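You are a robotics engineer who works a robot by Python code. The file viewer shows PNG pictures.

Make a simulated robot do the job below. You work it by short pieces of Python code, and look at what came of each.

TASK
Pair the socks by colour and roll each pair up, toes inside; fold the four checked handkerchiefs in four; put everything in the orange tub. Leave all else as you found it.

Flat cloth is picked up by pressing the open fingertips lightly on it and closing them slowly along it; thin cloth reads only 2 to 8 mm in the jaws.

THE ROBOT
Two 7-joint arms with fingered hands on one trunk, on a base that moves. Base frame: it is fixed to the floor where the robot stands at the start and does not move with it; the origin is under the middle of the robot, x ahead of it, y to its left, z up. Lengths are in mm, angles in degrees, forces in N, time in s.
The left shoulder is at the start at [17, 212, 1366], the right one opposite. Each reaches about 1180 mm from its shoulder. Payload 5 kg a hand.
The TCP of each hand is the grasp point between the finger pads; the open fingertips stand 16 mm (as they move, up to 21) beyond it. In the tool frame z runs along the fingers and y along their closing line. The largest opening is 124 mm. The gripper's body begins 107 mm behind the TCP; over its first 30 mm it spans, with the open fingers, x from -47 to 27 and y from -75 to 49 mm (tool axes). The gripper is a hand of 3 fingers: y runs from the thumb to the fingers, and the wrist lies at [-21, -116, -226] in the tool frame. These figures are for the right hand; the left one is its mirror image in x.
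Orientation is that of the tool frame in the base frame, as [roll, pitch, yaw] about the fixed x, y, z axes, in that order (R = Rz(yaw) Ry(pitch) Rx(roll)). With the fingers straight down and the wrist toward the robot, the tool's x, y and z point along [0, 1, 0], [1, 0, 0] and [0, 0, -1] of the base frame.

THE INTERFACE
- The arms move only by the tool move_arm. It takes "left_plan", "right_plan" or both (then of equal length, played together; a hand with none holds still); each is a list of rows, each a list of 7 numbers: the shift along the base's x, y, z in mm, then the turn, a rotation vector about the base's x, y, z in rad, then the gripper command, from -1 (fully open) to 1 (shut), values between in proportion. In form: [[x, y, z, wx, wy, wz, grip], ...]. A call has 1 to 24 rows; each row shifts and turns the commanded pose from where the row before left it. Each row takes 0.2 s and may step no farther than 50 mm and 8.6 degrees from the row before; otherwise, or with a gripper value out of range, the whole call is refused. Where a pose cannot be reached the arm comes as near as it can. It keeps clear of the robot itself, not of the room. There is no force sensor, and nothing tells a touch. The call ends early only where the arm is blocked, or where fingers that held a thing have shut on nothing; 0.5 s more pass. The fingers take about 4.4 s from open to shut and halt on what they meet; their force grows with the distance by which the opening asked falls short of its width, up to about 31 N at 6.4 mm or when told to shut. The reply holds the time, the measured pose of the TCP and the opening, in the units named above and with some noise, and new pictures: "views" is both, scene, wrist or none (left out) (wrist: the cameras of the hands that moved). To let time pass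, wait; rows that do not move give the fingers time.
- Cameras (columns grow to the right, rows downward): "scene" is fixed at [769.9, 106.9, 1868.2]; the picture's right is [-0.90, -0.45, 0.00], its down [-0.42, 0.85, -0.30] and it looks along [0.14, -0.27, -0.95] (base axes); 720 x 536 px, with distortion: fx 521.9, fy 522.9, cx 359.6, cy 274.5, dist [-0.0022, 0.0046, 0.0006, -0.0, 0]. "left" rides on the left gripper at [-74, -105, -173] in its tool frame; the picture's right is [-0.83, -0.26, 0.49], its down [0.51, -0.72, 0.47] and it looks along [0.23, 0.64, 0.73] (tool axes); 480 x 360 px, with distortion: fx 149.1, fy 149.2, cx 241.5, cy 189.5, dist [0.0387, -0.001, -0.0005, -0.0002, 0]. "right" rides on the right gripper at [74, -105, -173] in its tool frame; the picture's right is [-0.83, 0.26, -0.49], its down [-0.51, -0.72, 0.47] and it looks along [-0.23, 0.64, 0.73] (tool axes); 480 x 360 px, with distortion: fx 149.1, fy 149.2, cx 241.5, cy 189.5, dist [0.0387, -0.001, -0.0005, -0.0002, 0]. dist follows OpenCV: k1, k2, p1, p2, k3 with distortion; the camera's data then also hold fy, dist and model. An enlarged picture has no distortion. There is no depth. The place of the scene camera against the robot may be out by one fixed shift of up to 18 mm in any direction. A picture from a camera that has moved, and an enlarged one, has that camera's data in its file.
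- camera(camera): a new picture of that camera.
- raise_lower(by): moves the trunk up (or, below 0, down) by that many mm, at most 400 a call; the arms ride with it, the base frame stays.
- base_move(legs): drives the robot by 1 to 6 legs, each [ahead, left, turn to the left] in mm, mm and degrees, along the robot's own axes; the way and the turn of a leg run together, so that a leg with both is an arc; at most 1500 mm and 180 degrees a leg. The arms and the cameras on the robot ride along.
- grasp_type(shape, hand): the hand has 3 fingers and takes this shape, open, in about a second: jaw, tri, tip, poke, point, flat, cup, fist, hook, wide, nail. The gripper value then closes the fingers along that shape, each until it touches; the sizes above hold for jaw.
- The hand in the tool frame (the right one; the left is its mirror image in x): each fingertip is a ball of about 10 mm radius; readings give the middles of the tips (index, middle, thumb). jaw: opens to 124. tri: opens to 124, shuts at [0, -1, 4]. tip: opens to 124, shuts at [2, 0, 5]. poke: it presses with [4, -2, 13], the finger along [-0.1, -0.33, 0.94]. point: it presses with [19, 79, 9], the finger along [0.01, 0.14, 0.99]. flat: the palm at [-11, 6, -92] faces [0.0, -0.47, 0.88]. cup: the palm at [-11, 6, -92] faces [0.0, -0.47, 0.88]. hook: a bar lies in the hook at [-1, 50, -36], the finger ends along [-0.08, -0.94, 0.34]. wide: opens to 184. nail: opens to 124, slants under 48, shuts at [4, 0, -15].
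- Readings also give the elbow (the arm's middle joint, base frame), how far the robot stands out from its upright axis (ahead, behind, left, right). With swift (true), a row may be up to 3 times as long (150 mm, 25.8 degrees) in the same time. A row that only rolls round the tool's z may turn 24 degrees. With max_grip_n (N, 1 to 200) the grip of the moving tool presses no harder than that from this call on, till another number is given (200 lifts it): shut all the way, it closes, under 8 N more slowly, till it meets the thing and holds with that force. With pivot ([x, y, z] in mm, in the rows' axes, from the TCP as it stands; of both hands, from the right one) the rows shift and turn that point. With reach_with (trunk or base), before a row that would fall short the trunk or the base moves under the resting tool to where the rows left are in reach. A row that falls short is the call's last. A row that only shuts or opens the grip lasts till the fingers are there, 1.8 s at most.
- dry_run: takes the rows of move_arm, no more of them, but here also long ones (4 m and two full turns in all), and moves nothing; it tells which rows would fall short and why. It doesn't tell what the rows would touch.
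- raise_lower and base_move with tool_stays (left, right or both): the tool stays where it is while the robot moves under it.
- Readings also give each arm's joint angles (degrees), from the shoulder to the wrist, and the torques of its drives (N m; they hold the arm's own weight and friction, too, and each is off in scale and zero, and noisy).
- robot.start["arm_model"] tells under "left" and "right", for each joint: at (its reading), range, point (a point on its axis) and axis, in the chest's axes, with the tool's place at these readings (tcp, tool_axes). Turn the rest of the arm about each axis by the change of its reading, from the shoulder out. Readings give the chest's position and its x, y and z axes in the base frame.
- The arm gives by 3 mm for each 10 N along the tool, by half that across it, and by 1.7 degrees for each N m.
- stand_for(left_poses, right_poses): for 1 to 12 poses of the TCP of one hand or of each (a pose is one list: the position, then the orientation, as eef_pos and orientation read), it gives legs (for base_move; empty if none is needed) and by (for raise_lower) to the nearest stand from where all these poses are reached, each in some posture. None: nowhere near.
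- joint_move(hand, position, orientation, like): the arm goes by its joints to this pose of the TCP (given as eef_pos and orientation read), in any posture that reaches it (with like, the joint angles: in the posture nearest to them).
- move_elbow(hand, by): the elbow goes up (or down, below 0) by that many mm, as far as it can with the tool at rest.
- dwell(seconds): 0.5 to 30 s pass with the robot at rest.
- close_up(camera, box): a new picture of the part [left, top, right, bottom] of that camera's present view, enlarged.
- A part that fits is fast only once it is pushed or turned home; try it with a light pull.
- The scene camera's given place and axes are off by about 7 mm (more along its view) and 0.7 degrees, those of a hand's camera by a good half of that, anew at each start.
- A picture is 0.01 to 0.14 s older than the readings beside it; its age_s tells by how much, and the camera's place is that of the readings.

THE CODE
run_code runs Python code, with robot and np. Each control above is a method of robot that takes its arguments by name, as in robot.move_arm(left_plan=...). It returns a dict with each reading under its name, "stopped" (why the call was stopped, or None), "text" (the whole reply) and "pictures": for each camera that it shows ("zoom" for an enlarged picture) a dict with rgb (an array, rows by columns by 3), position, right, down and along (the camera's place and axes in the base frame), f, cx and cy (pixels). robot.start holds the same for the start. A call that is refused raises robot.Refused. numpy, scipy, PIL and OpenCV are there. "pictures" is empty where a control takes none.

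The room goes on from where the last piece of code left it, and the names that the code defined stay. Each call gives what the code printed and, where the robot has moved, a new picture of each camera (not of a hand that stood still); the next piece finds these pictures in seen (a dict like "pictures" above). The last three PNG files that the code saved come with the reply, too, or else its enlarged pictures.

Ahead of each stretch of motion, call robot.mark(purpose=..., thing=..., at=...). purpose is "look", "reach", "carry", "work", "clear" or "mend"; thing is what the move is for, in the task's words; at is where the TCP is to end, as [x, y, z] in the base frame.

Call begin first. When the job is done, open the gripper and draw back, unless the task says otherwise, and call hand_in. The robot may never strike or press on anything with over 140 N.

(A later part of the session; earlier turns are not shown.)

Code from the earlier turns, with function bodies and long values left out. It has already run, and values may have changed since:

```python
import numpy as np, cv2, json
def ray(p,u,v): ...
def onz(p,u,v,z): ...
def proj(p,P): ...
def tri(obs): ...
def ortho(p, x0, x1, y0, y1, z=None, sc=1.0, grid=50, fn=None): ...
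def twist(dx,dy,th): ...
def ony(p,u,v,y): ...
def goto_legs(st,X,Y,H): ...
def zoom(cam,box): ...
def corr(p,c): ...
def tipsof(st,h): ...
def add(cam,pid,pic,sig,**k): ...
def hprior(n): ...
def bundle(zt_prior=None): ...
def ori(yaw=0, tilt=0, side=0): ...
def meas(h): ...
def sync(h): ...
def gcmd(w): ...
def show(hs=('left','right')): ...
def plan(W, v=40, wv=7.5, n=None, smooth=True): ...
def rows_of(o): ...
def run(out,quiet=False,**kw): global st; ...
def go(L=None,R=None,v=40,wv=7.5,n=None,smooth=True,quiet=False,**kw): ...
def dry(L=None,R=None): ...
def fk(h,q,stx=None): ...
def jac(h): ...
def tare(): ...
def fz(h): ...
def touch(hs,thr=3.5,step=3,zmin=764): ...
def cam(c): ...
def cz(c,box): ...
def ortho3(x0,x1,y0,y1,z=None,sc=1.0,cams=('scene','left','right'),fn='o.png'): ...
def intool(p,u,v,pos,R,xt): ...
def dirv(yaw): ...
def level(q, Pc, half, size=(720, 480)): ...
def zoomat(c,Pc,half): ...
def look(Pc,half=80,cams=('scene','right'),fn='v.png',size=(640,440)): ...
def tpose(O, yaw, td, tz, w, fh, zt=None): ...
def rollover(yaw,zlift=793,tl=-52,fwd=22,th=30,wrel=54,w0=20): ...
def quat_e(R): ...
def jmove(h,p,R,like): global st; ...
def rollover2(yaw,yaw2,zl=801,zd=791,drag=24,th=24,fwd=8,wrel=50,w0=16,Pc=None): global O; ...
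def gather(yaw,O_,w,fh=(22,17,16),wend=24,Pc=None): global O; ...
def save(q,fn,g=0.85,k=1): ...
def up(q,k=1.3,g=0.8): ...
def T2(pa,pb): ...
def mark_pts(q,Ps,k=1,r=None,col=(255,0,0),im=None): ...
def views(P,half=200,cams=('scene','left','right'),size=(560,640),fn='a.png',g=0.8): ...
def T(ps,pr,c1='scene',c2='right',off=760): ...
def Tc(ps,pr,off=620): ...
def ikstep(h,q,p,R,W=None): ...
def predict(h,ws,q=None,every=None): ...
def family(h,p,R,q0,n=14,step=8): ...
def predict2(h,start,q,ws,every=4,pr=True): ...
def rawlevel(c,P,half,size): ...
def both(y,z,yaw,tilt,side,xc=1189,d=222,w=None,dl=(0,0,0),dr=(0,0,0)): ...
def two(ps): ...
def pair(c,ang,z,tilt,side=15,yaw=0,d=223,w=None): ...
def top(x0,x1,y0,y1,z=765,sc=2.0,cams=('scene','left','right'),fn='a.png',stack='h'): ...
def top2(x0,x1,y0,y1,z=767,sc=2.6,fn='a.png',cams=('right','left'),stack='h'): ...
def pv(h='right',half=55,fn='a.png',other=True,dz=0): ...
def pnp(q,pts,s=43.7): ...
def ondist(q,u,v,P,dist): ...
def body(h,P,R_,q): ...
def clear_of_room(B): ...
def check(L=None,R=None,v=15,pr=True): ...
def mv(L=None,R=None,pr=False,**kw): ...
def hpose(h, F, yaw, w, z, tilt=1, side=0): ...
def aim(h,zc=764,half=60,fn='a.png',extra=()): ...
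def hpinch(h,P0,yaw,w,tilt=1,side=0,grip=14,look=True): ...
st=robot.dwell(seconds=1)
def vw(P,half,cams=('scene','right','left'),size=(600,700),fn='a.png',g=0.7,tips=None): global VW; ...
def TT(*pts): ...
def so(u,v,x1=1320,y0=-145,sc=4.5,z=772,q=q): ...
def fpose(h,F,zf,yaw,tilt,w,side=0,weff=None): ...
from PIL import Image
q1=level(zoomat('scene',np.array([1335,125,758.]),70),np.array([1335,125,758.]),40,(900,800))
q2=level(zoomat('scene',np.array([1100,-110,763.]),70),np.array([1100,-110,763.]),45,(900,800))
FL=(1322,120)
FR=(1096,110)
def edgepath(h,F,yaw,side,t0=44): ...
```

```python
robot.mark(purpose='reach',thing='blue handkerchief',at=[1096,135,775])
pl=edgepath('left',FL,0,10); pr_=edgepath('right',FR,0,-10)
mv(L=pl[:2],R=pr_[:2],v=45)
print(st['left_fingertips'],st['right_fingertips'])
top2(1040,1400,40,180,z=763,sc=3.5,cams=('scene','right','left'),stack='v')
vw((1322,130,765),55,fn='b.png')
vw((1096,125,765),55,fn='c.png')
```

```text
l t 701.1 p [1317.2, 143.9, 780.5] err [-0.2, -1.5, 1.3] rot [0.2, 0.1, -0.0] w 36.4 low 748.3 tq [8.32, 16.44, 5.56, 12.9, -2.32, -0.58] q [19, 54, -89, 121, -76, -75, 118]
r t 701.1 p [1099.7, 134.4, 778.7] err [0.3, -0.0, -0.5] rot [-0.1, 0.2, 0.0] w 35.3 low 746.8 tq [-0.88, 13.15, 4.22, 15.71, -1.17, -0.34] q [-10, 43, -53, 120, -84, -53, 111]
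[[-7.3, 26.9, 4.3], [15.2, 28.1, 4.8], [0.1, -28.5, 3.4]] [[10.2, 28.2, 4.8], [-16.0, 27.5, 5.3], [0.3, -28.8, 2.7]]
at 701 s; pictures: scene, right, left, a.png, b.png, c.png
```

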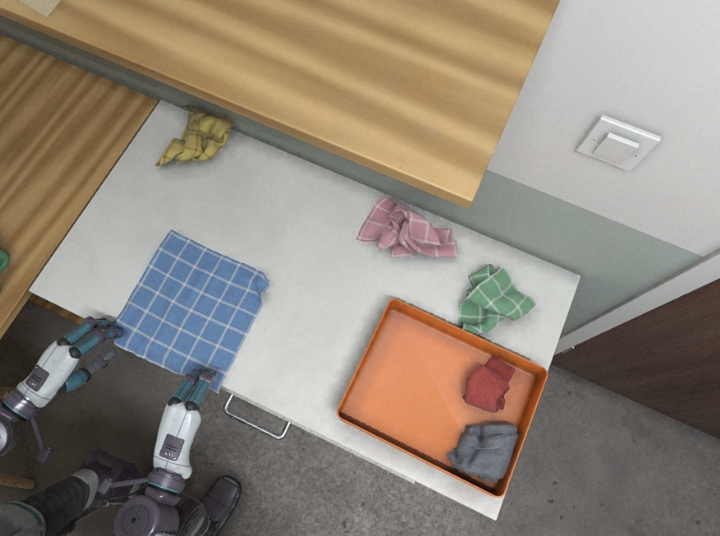

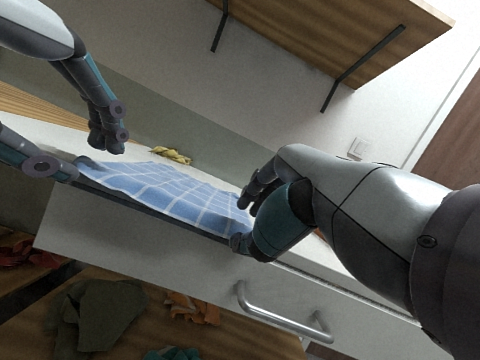

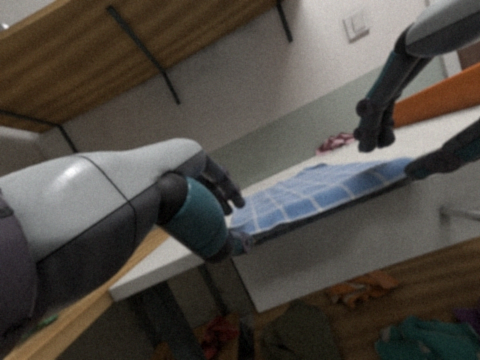

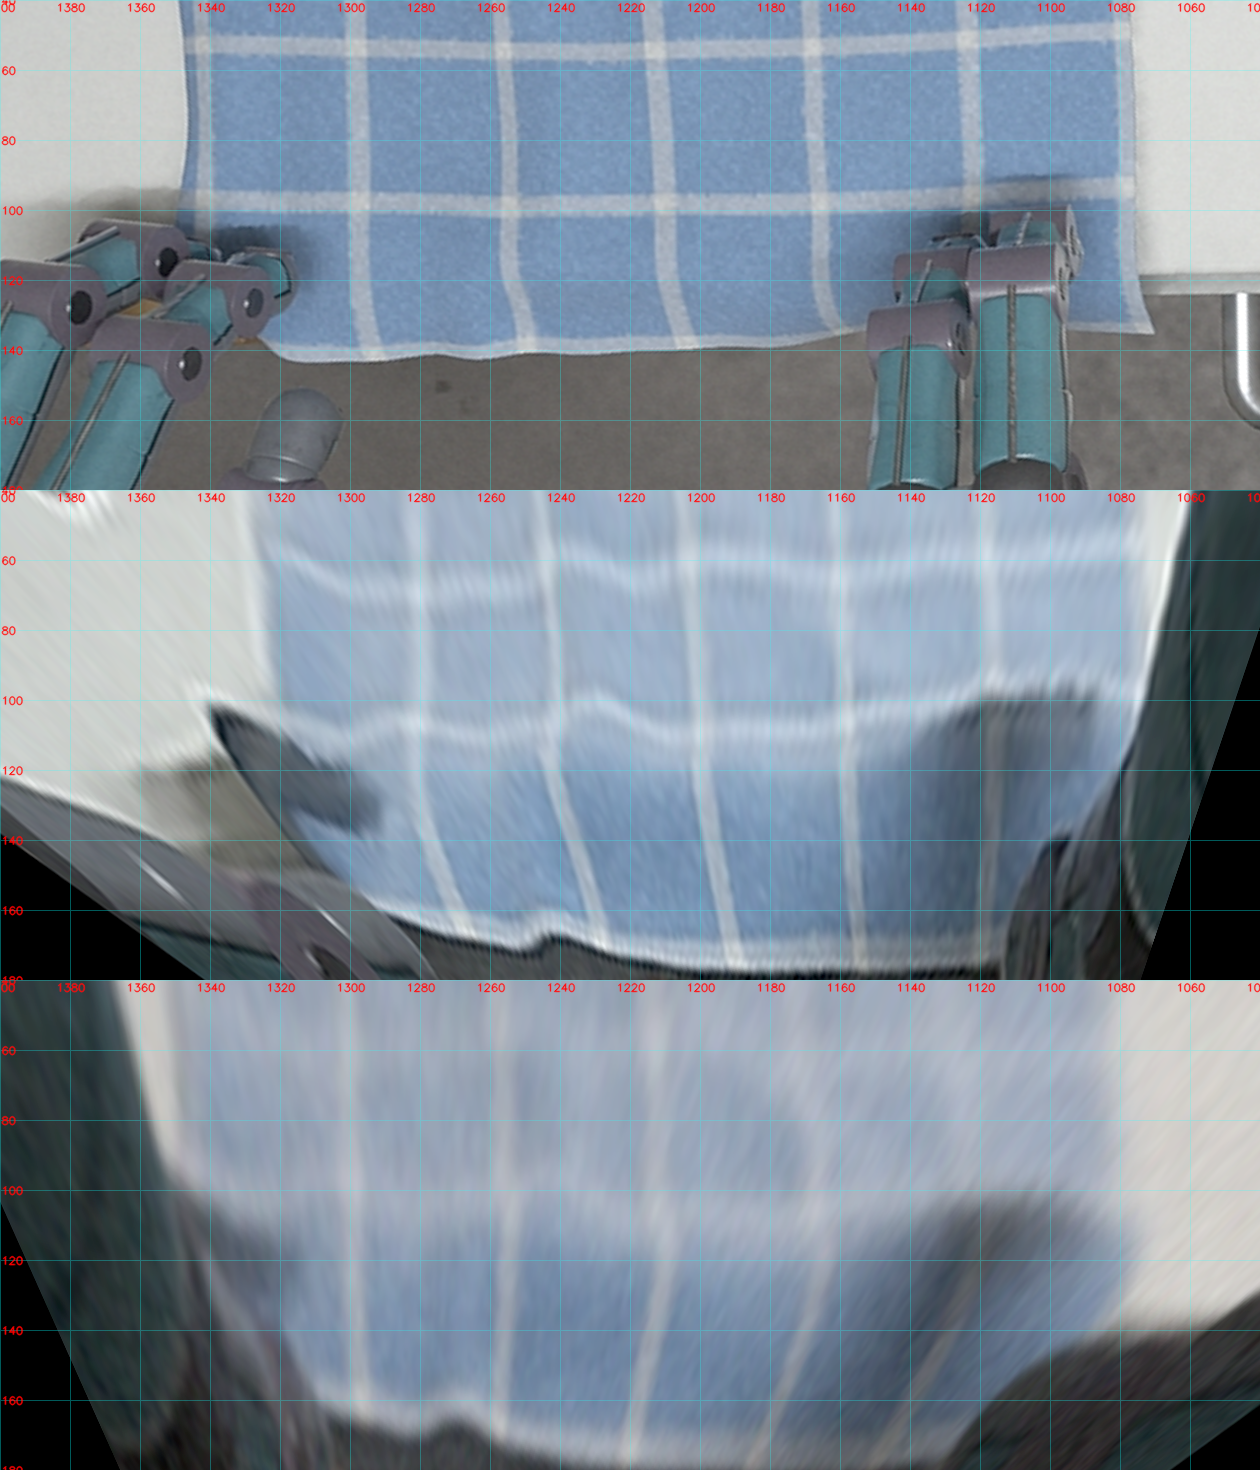

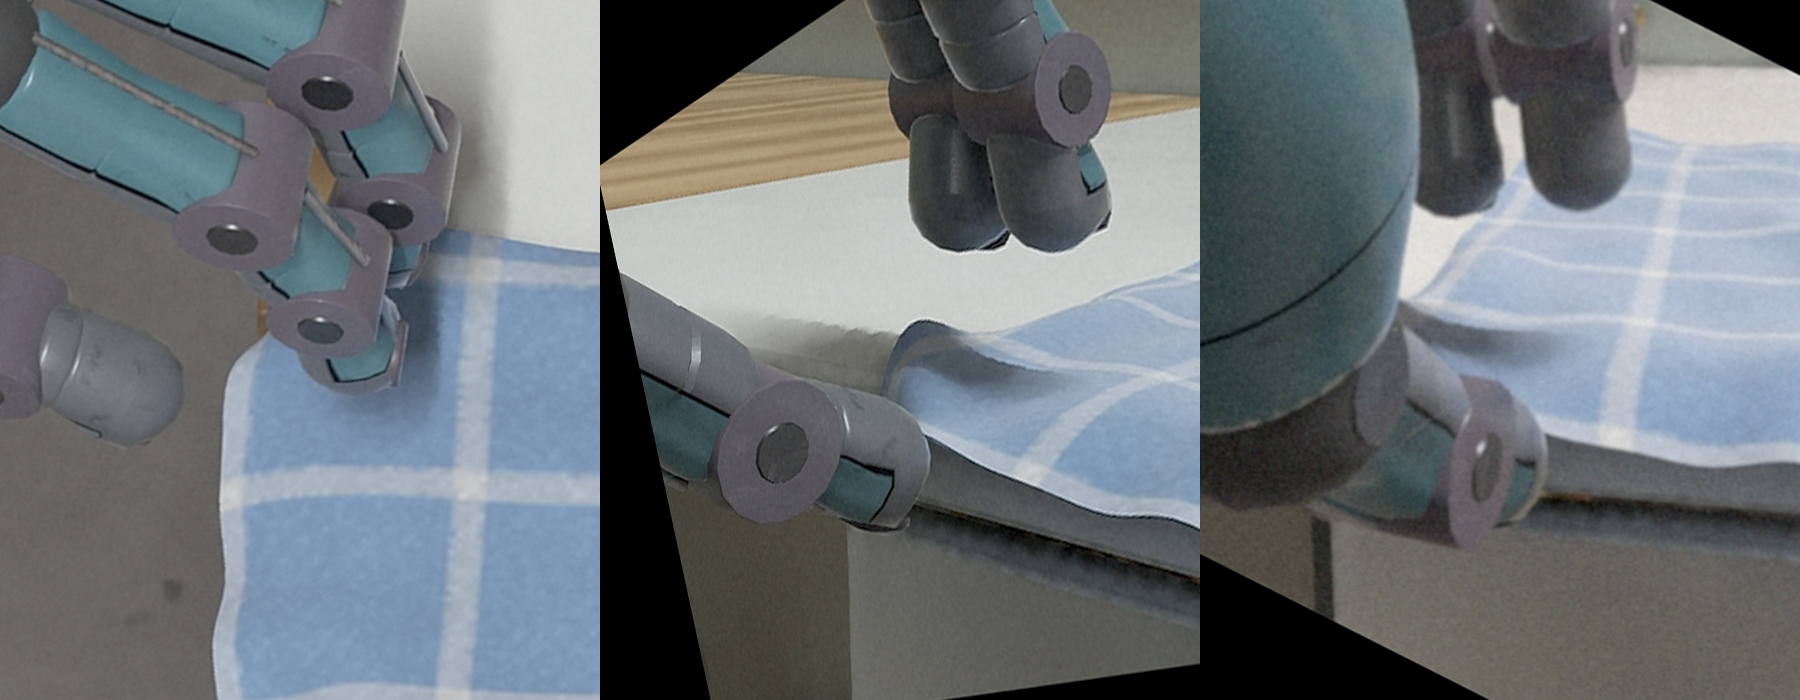

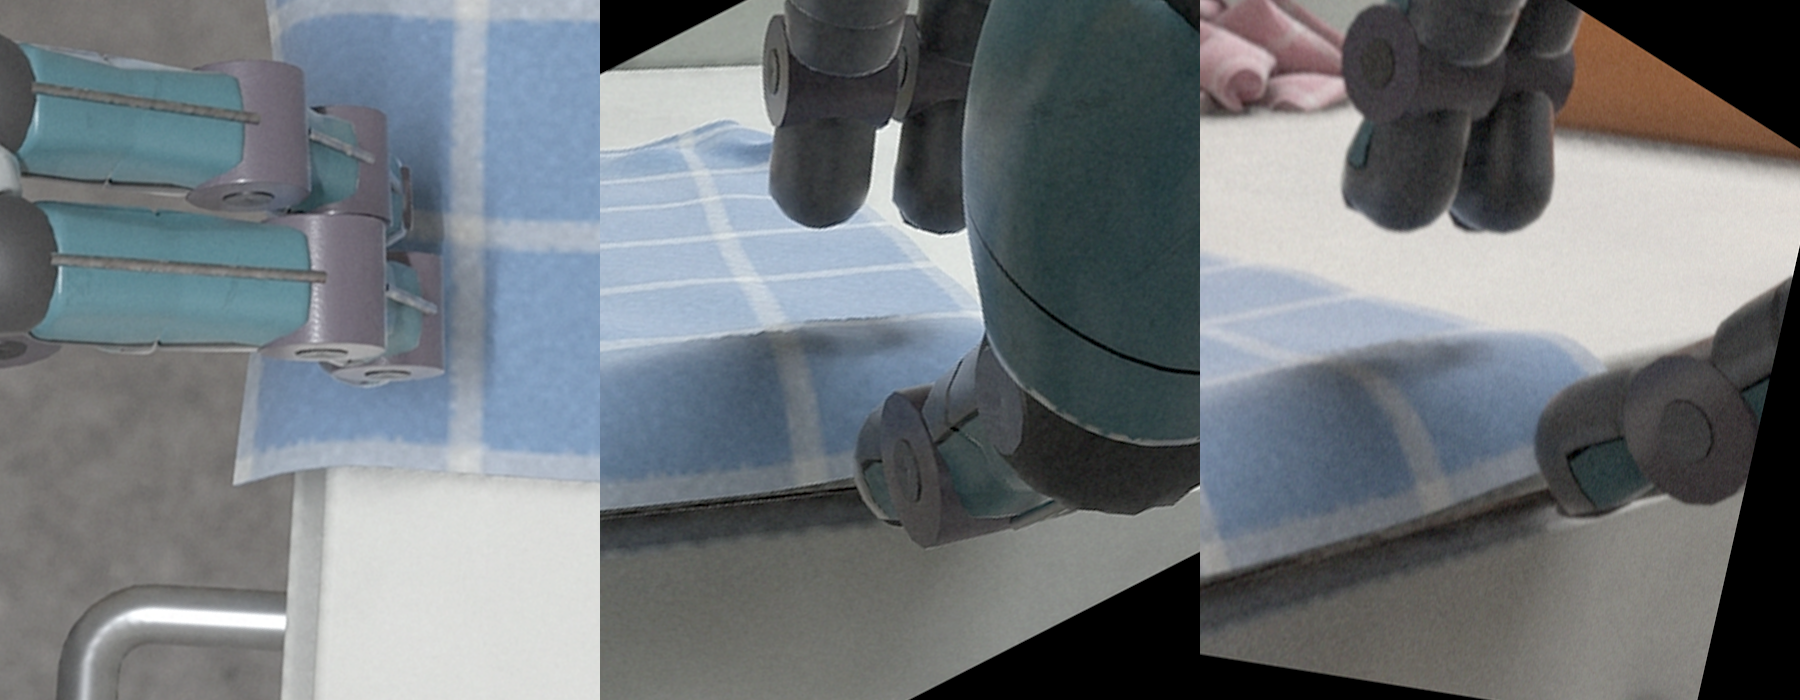

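```python
FL=(1321,119); FR=(1091,111)
tare()
mv(L=[fpose('left',FL,772.5,0,44,36,10)],R=[fpose('right',FR,773,0,44,36,-10)],v=8)
print(fz('left'),fz('right'),st['left_fingertips'],st['right_fingertips'])
vw((1322,130,760),50,fn='b.png')
vw((1092,125,760),50,fn='c.png')
```

```text
l t 702.1 p [1316.5, 142.3, 757.7] err [0.1, -2.1, 1.0] rot [-0.0, 0.1, -0.1] w 36.4 low 725.5 tq [7.48, 15.07, 4.3, 12.45, -2.21, -0.64] q [18, 52, -88, 117, -77, -74, 120]
r t 702.1 p [1094.5, 135.4, 757.3] err [0.1, -0.0, 0.1] rot [-0.1, 0.2, 0.0] w 35.3 low 725.4 tq [-1.52, 13.57, 3.98, 15.95, -1.03, -0.61] q [-9, 43, -53, 117, -87, -53, 114]
0.9 -0.2 [[-7.3, 26.9, 4.3], [15.2, 28.1, 4.8], [0.1, -28.5, 3.4]] [[10.2, 28.2, 4.8], [-16.0, 27.5, 5.3], [0.3, -28.8, 2.7]]
at 702 s; pictures: scene, right, left, b.png, c.png
```

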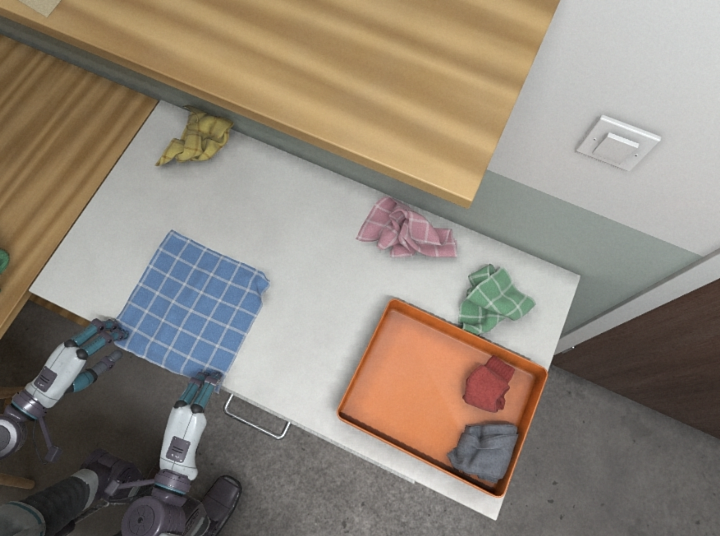

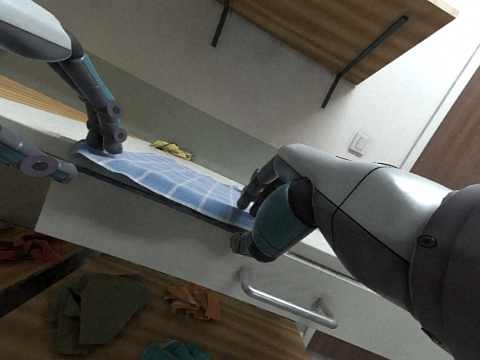

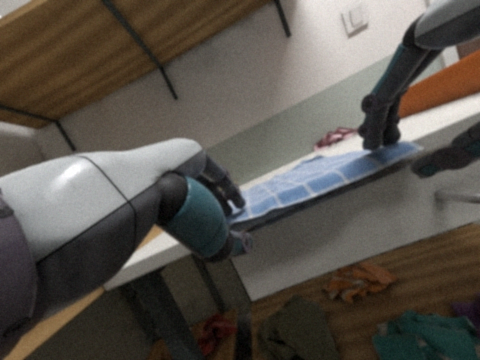

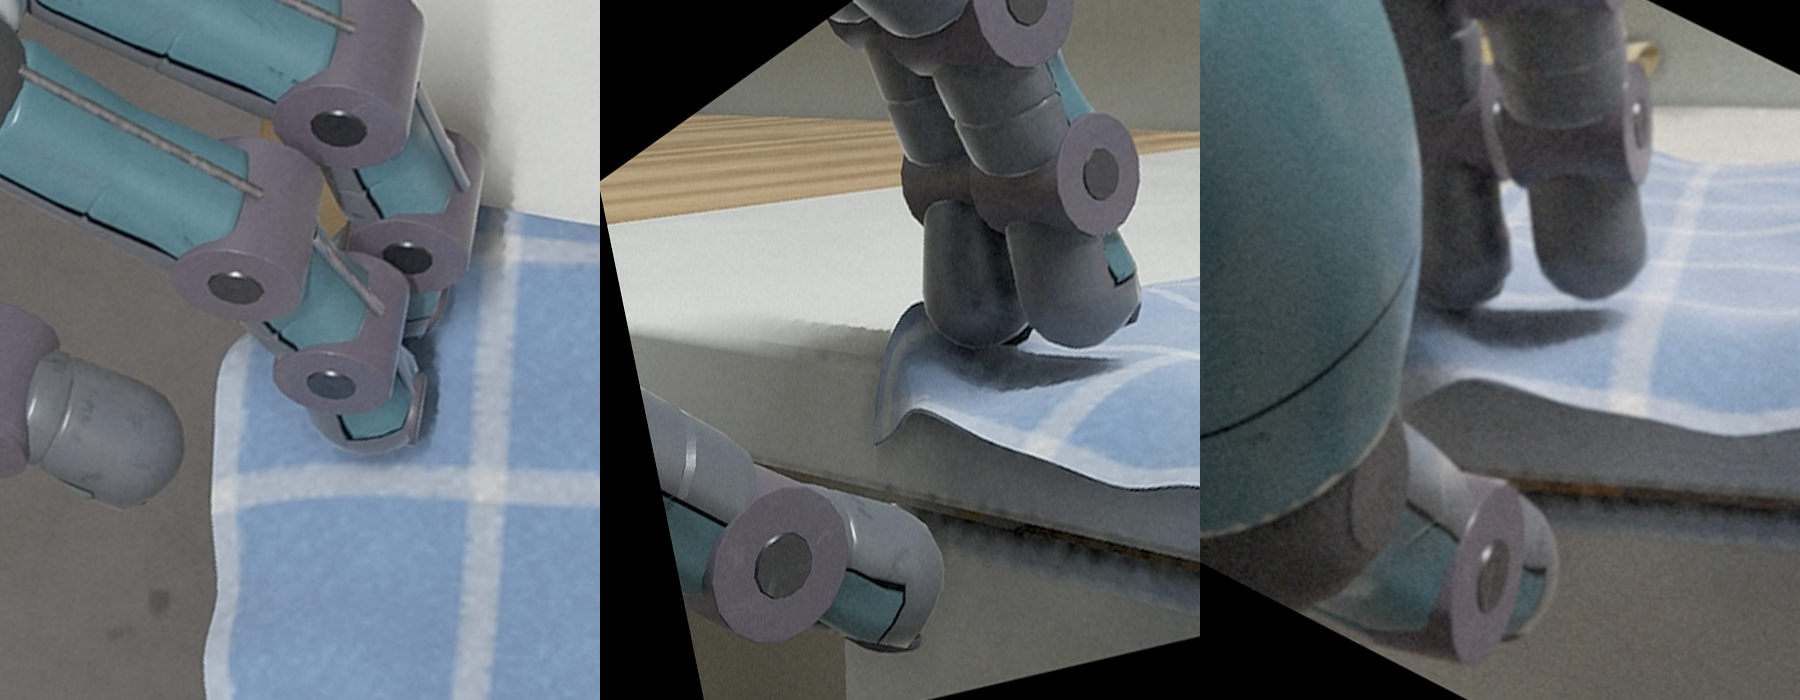

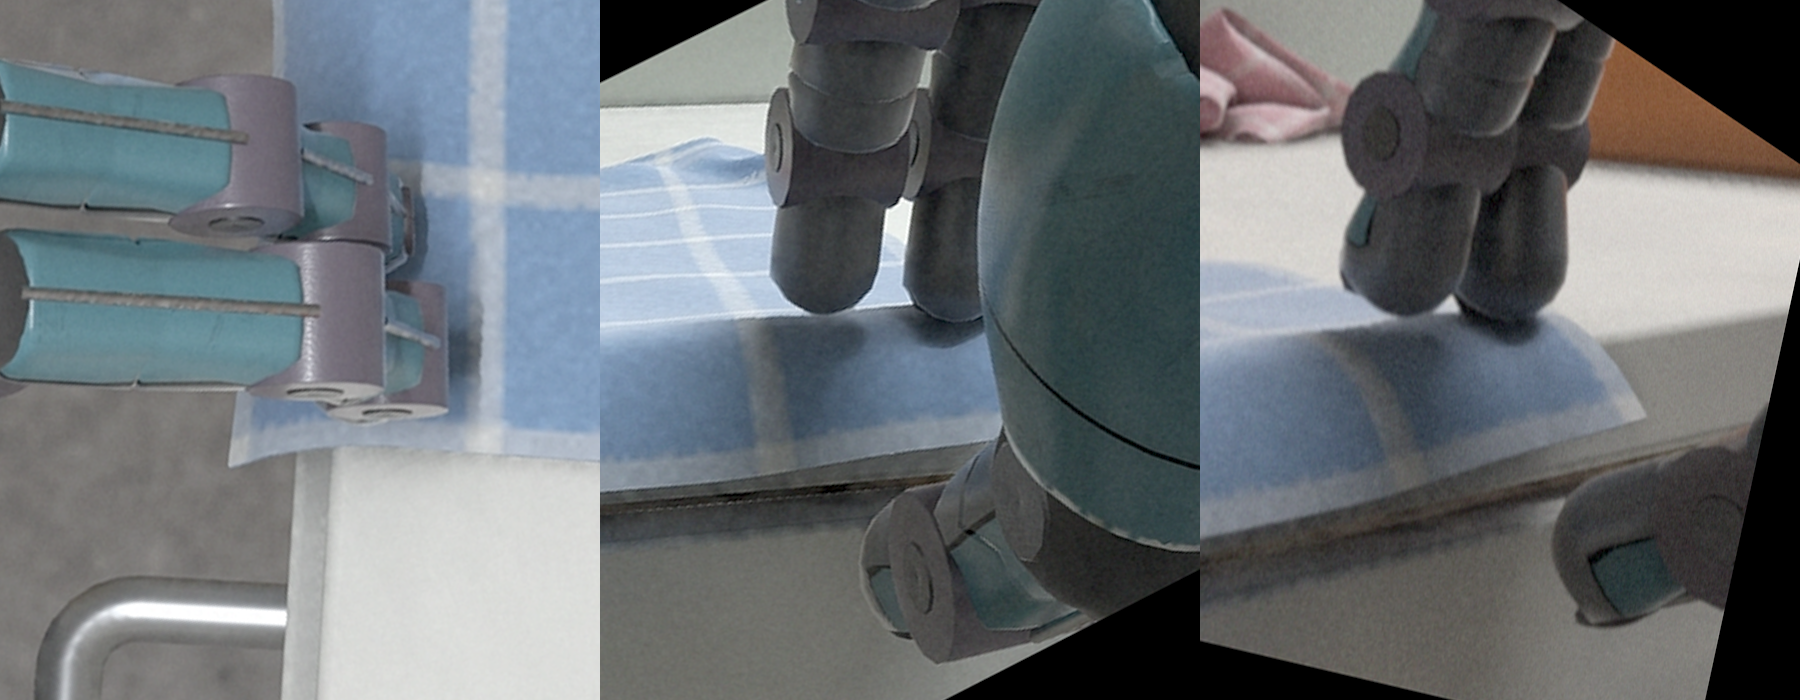

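```python
FL=(1320,120); FR=(1091,112)
def ep(t,w,zl=770,zr=770.5,weff=None,side=8): return fpose('left',FL,zl,0,t,w,side,weff),fpose('right',FR,zr,0,t,w,-side,weff)
mv(**two([ep(52,34),ep(52,20)]),n=[2,3],pr=True)
print(fz('left'),fz('right'),st['left_fingertips'],st['right_fingertips'])
vw((1322,130,760),50,fn='b.png')
vw((1092,125,760),50,fn='c.png')
```

```text
l OK  end [18, 49, -89, 112, -85, -79, 122] margin [83, 72, 58, 27, 78, 35, 50] j6 -80.0 -74.0 step 3.0 err 0.0 room 469
r OK  end [-9, 40, -54, 112, -98, -57, 120] margin [57, 63, 93, 27, 66, 57, 51] j6 -58.0 -53.0 step 4.4 err 0.0 room 231
arms apart 72 tcp dist 220..222 end 220
l t 703.5 p [1315.0, 136.4, 758.2] err [-0.2, -1.6, 1.0] rot [-0.0, 0.2, -0.1] w 24.5 low 731.1 tq [8.48, 14.71, 5.26, 11.1, -2.25, -0.97] q [18, 49, -89, 113, -85, -80, 122]
r t 703.5 p [1094.8, 129.6, 758.2] err [0.2, 0.6, 0.5] rot [0.1, 0.3, -0.1] w 20.9 low 731.0 tq [-1.55, 13.13, 4.43, 14.91, -1.03, -0.71] q [-9, 40, -54, 112, -97, -57, 120]
0.2 -0.0 [[-7.9, 18.7, 4.4], [14.7, 21.0, 4.6], [-0.4, -18.9, 3.6]] [[9.2, 17.9, 4.4], [-15.7, 19.0, 4.2], [-0.7, -19.8, 2.6]]
at 704 s; pictures: scene, right, left, b.png, c.png
```

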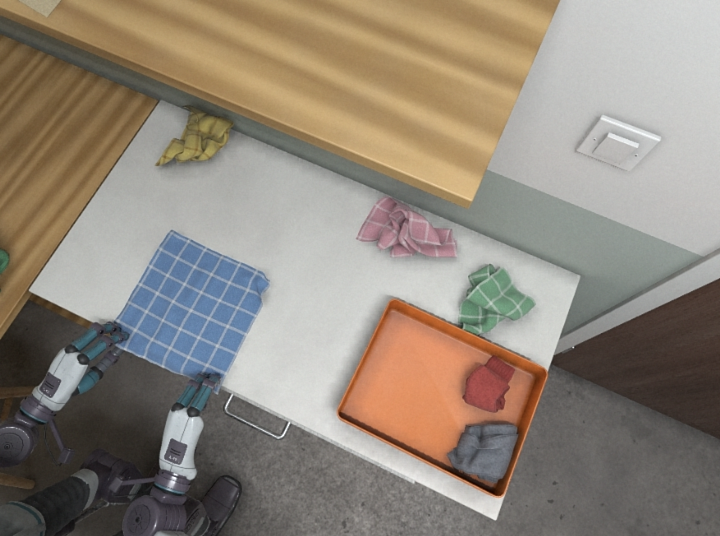

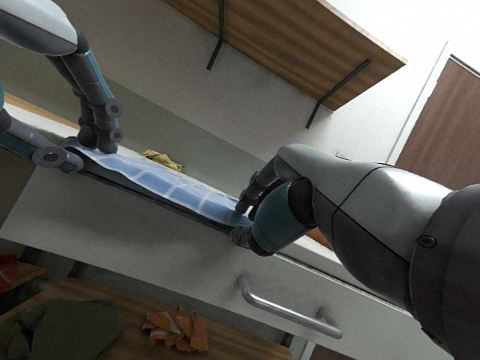

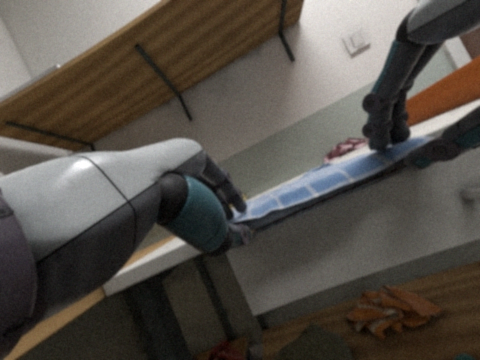

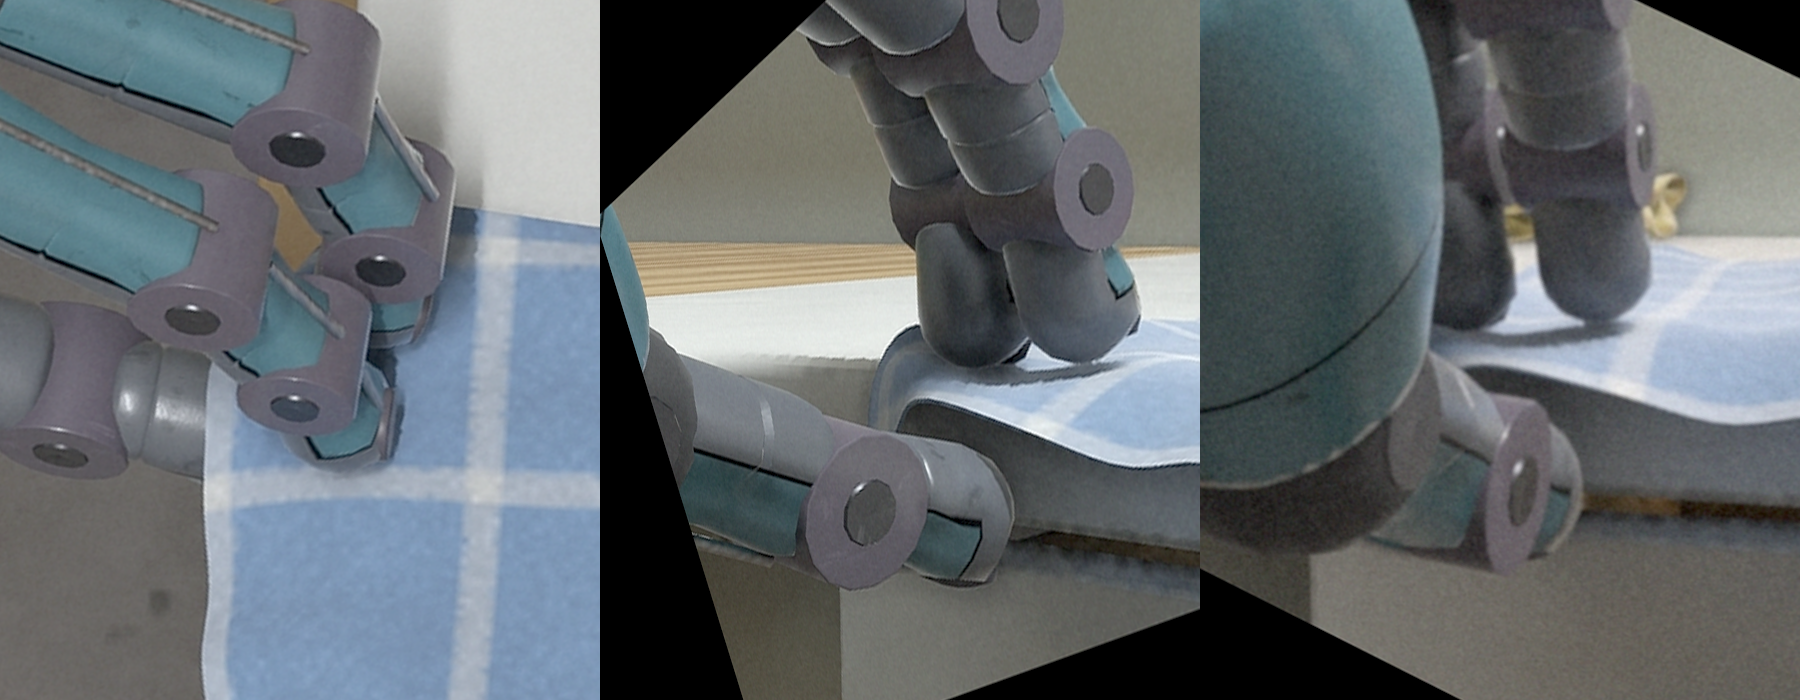

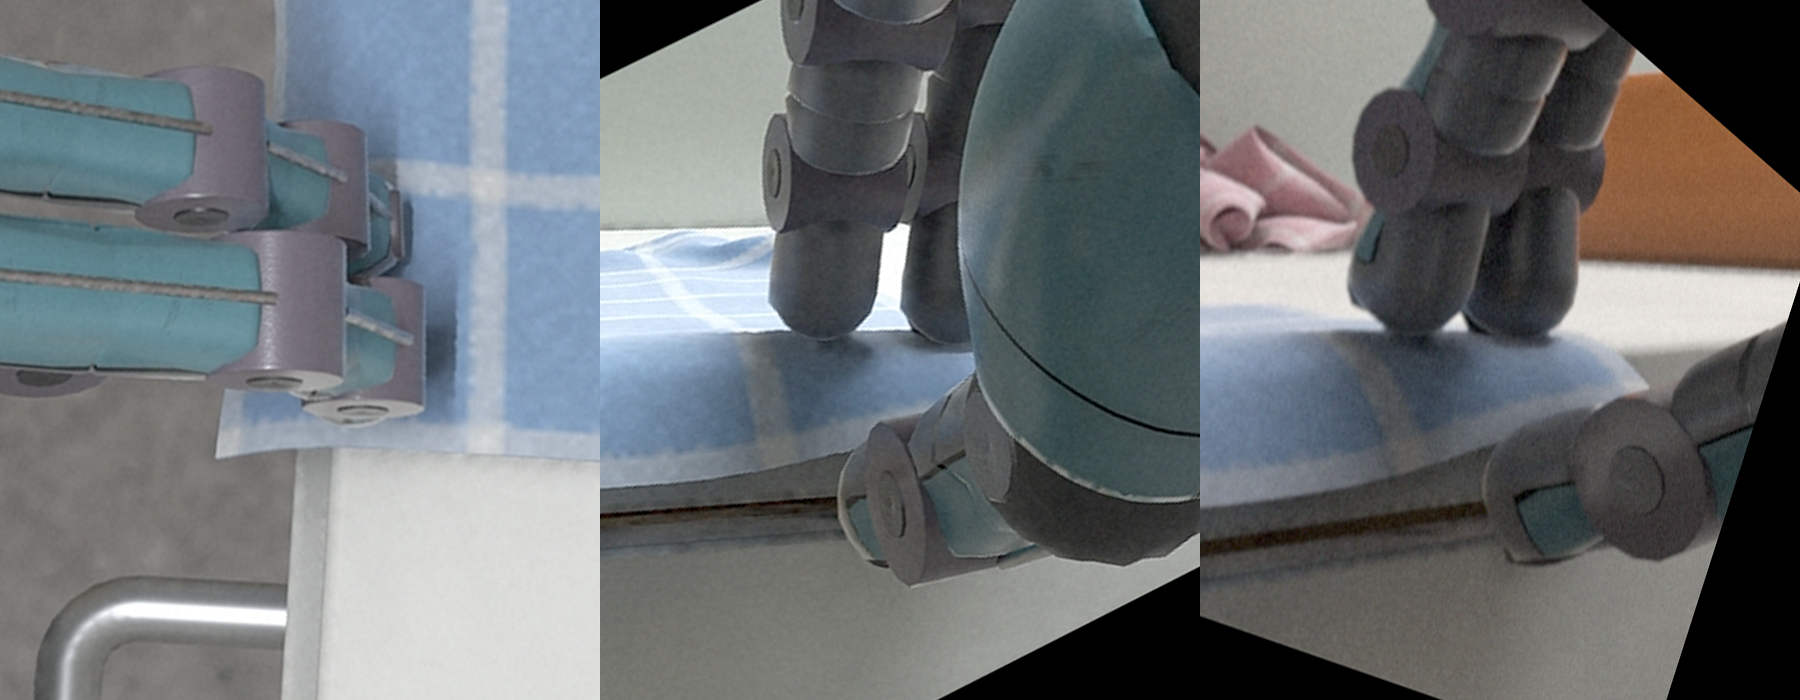

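```python
mv(**two([ep(42,10,769.5,770),ep(28,0,770,770.5,weff=2),ep(20,0,770.5,771,weff=-1),ep(20,0,770.5,771,weff=-1)]),n=[3,3,2,1],max_grip_n=15)
print(fz('left'),fz('right'),st['left_fingertips'],st['right_fingertips'])
vw((1322,130,768),50,fn='b.png')
vw((1092,125,768),50,fn='c.png')
```

```text
l t 706.7 p [1314.9, 130.9, 772.9] err [-0.3, -1.4, 0.6] rot [-0.2, 0.2, 0.3] w 3.8 low 758.5 tq [11.43, 15.28, 8.27, 13.03, -1.95, -0.24] q [25, 56, -84, 130, -41, -69, 103]
r t 706.7 p [1094.5, 124.3, 773.5] err [-0.1, 1.0, 0.7] rot [-0.1, 0.1, -0.1] w 0.0 low 757.1 tq [2.06, 13.95, 6.4, 15.12, -0.8, 0.46] q [-4, 45, -50, 130, -39, -57, 81]
-1.7 -2.0 [[-8.0, 10.4, 4.4], [16.1, 8.1, 3.2], [0.0, -7.0, 2.1]] [[9.4, 6.9, 5.4], [-16.9, 4.4, 4.8], [-0.1, -8.5, 3.7]]
at 707 s; pictures: scene, right, left, b.png, c.png
```

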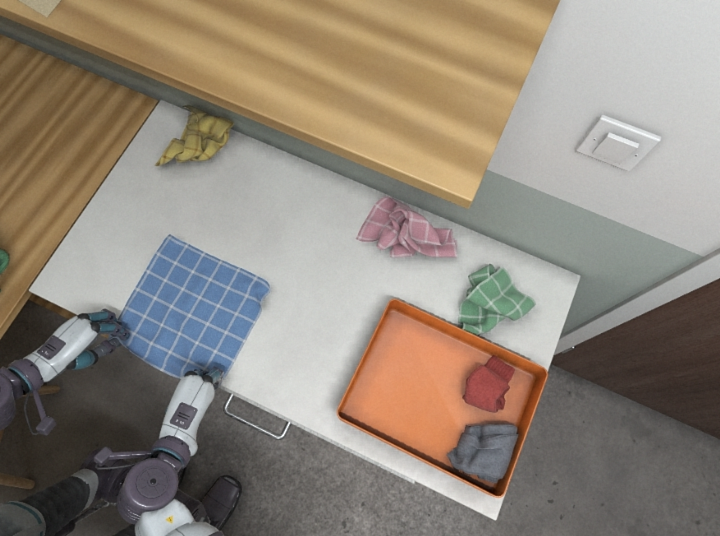

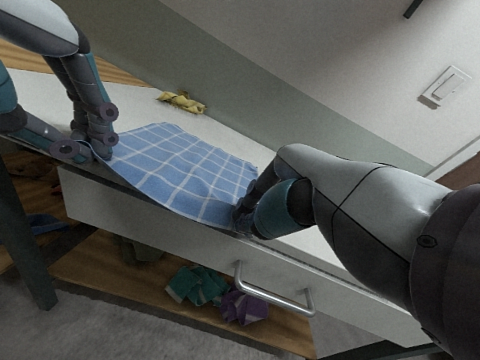

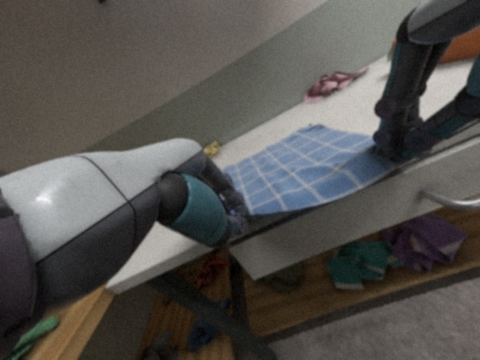

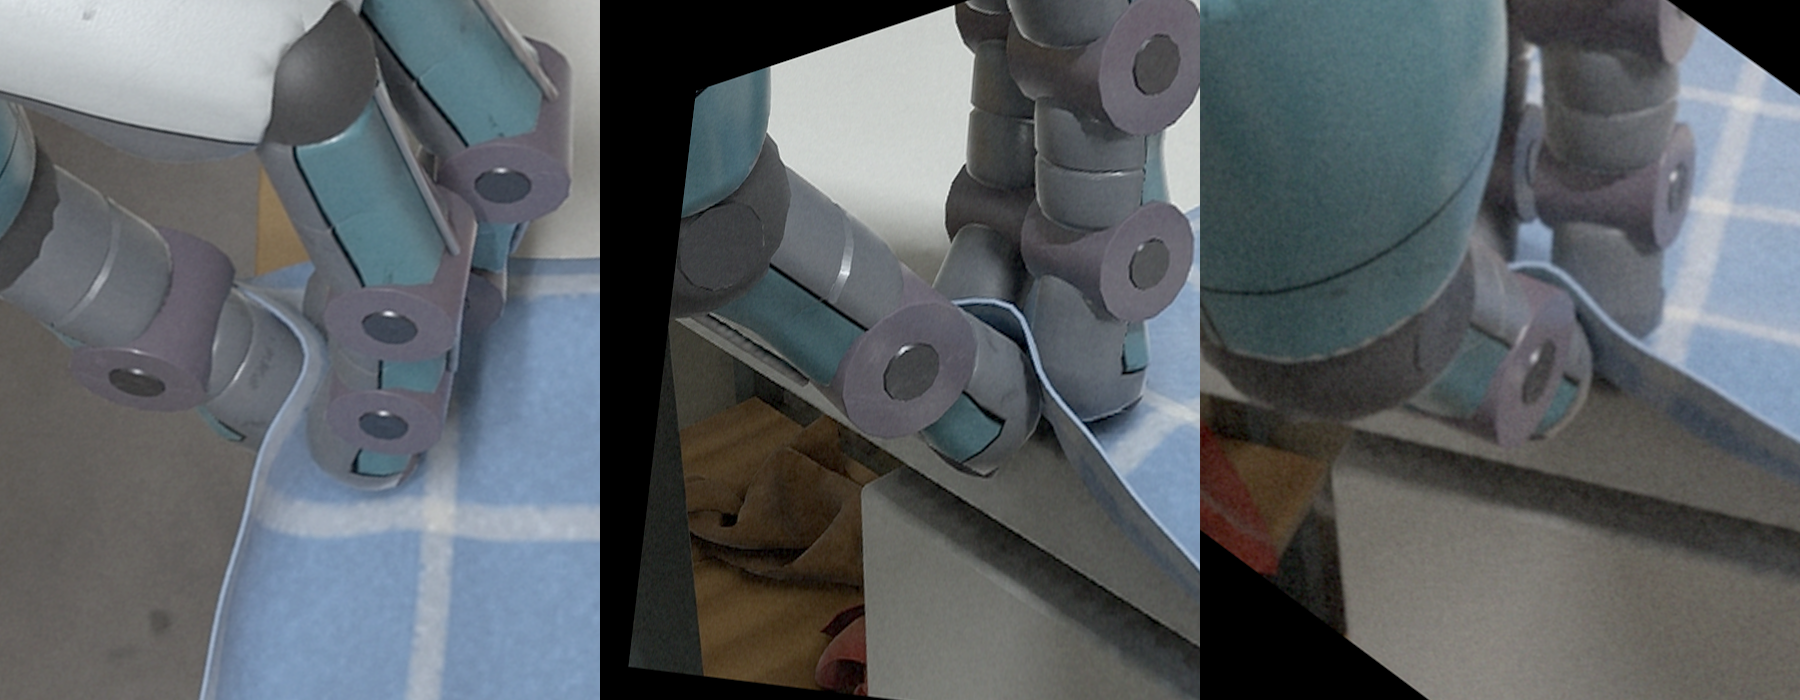

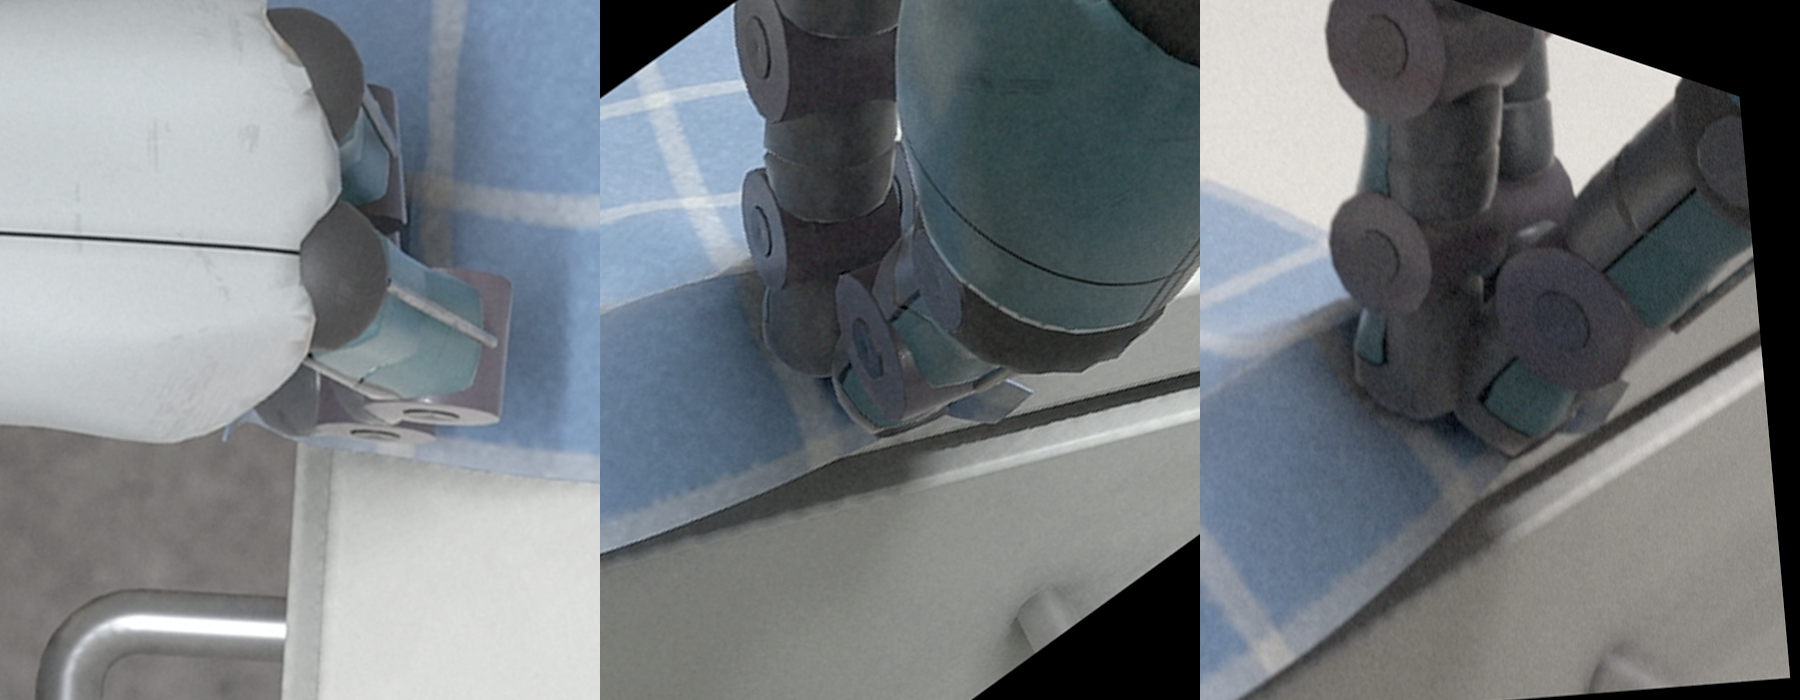

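```python
robot.mark(purpose='mend',thing='blue handkerchief',at=[1094,130,765])
FR=(1091,110)
tare()
mv(R=[fpose('right',(1091,111),770.5,0,26,26,-6),fpose('right',FR,768.5,0,50,38,-4)],n=[4,4])
print(fz('left'),fz('right'),st['left_fingertips'],st['right_fingertips'])
vw((1092,125,757),50,fn='c.png')
```

```text
r t 709.5 p [1094.5, 133.3, 749.7] err [-0.4, 0.3, 0.4] rot [-0.2, 0.3, 0.1] w 42.8 low 714.5 tq [-2.15, 10.74, 3.01, 15.27, -1.31, -0.66] q [-10, 38, -53, 112, -95, -58, 114]
1.0 -1.9 [[-8.0, 10.4, 4.4], [15.0, 7.8, 2.3], [0.3, -6.1, 2.6]] [[7.8, 35.8, 4.7], [-15.7, 39.0, 4.0], [-1.1, -29.2, 4.2]]
at 710 s; pictures: scene, right, c.png
```

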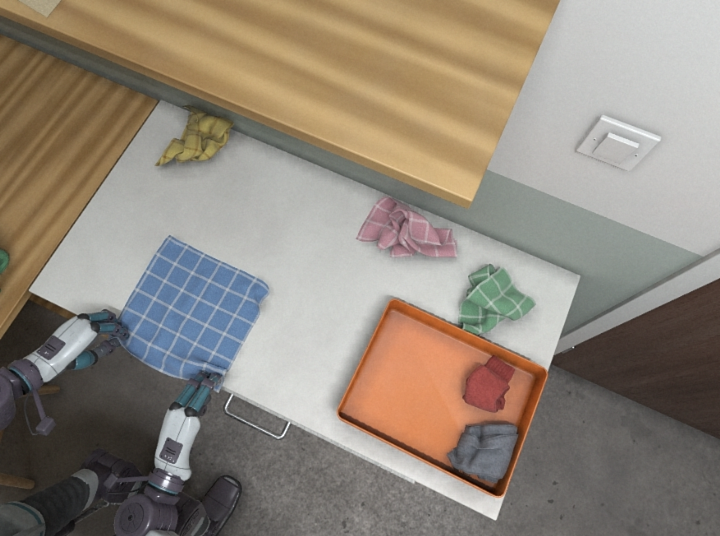

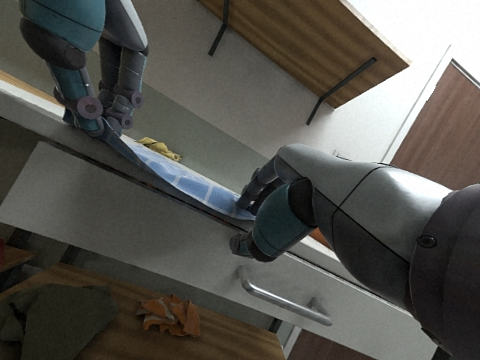

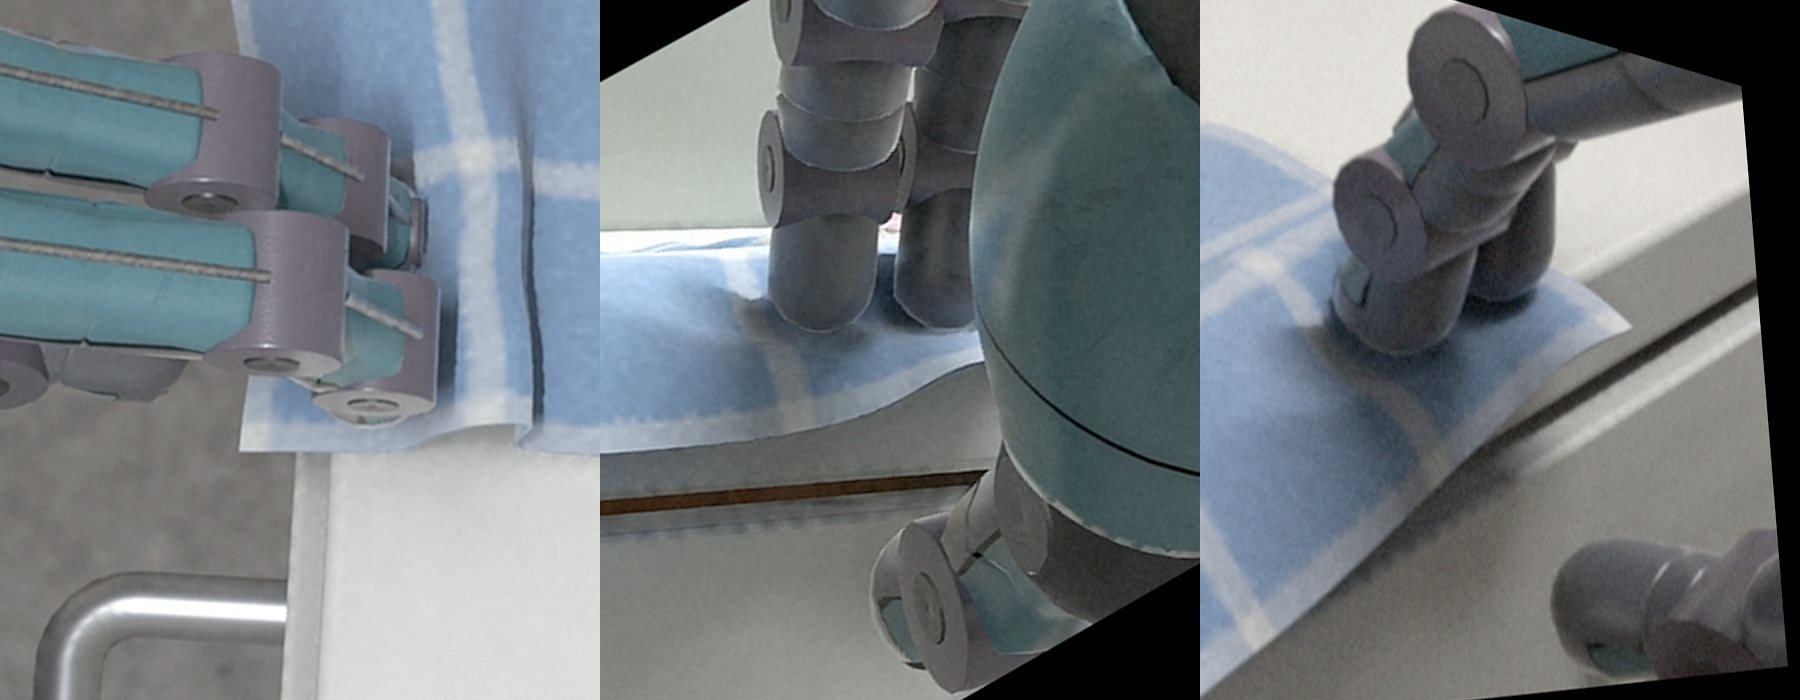

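```python
mv(R=[fpose('right',(1091,104.5),770,0,50,24,-4),fpose('right',(1091,109),769.5,0,50,12,-4)],n=[4,3])
print(fz('right'),st['right_fingertips'])
vw((1092,125,760),45,fn='c.png')
```

```text
r t 711.8 p [1095.0, 123.7, 760.4] err [0.1, 0.1, 0.2] rot [0.1, 0.2, 0.0] w 16.6 low 735.1 tq [-0.9, 11.6, 3.73, 15.01, -1.34, -0.64] q [-10, 38, -52, 114, -93, -57, 112]
-1.8 [[8.6, 16.7, 4.2], [-14.6, 16.1, 4.6], [-1.0, -17.8, 2.6]]
at 712 s; pictures: scene, right, c.png
```

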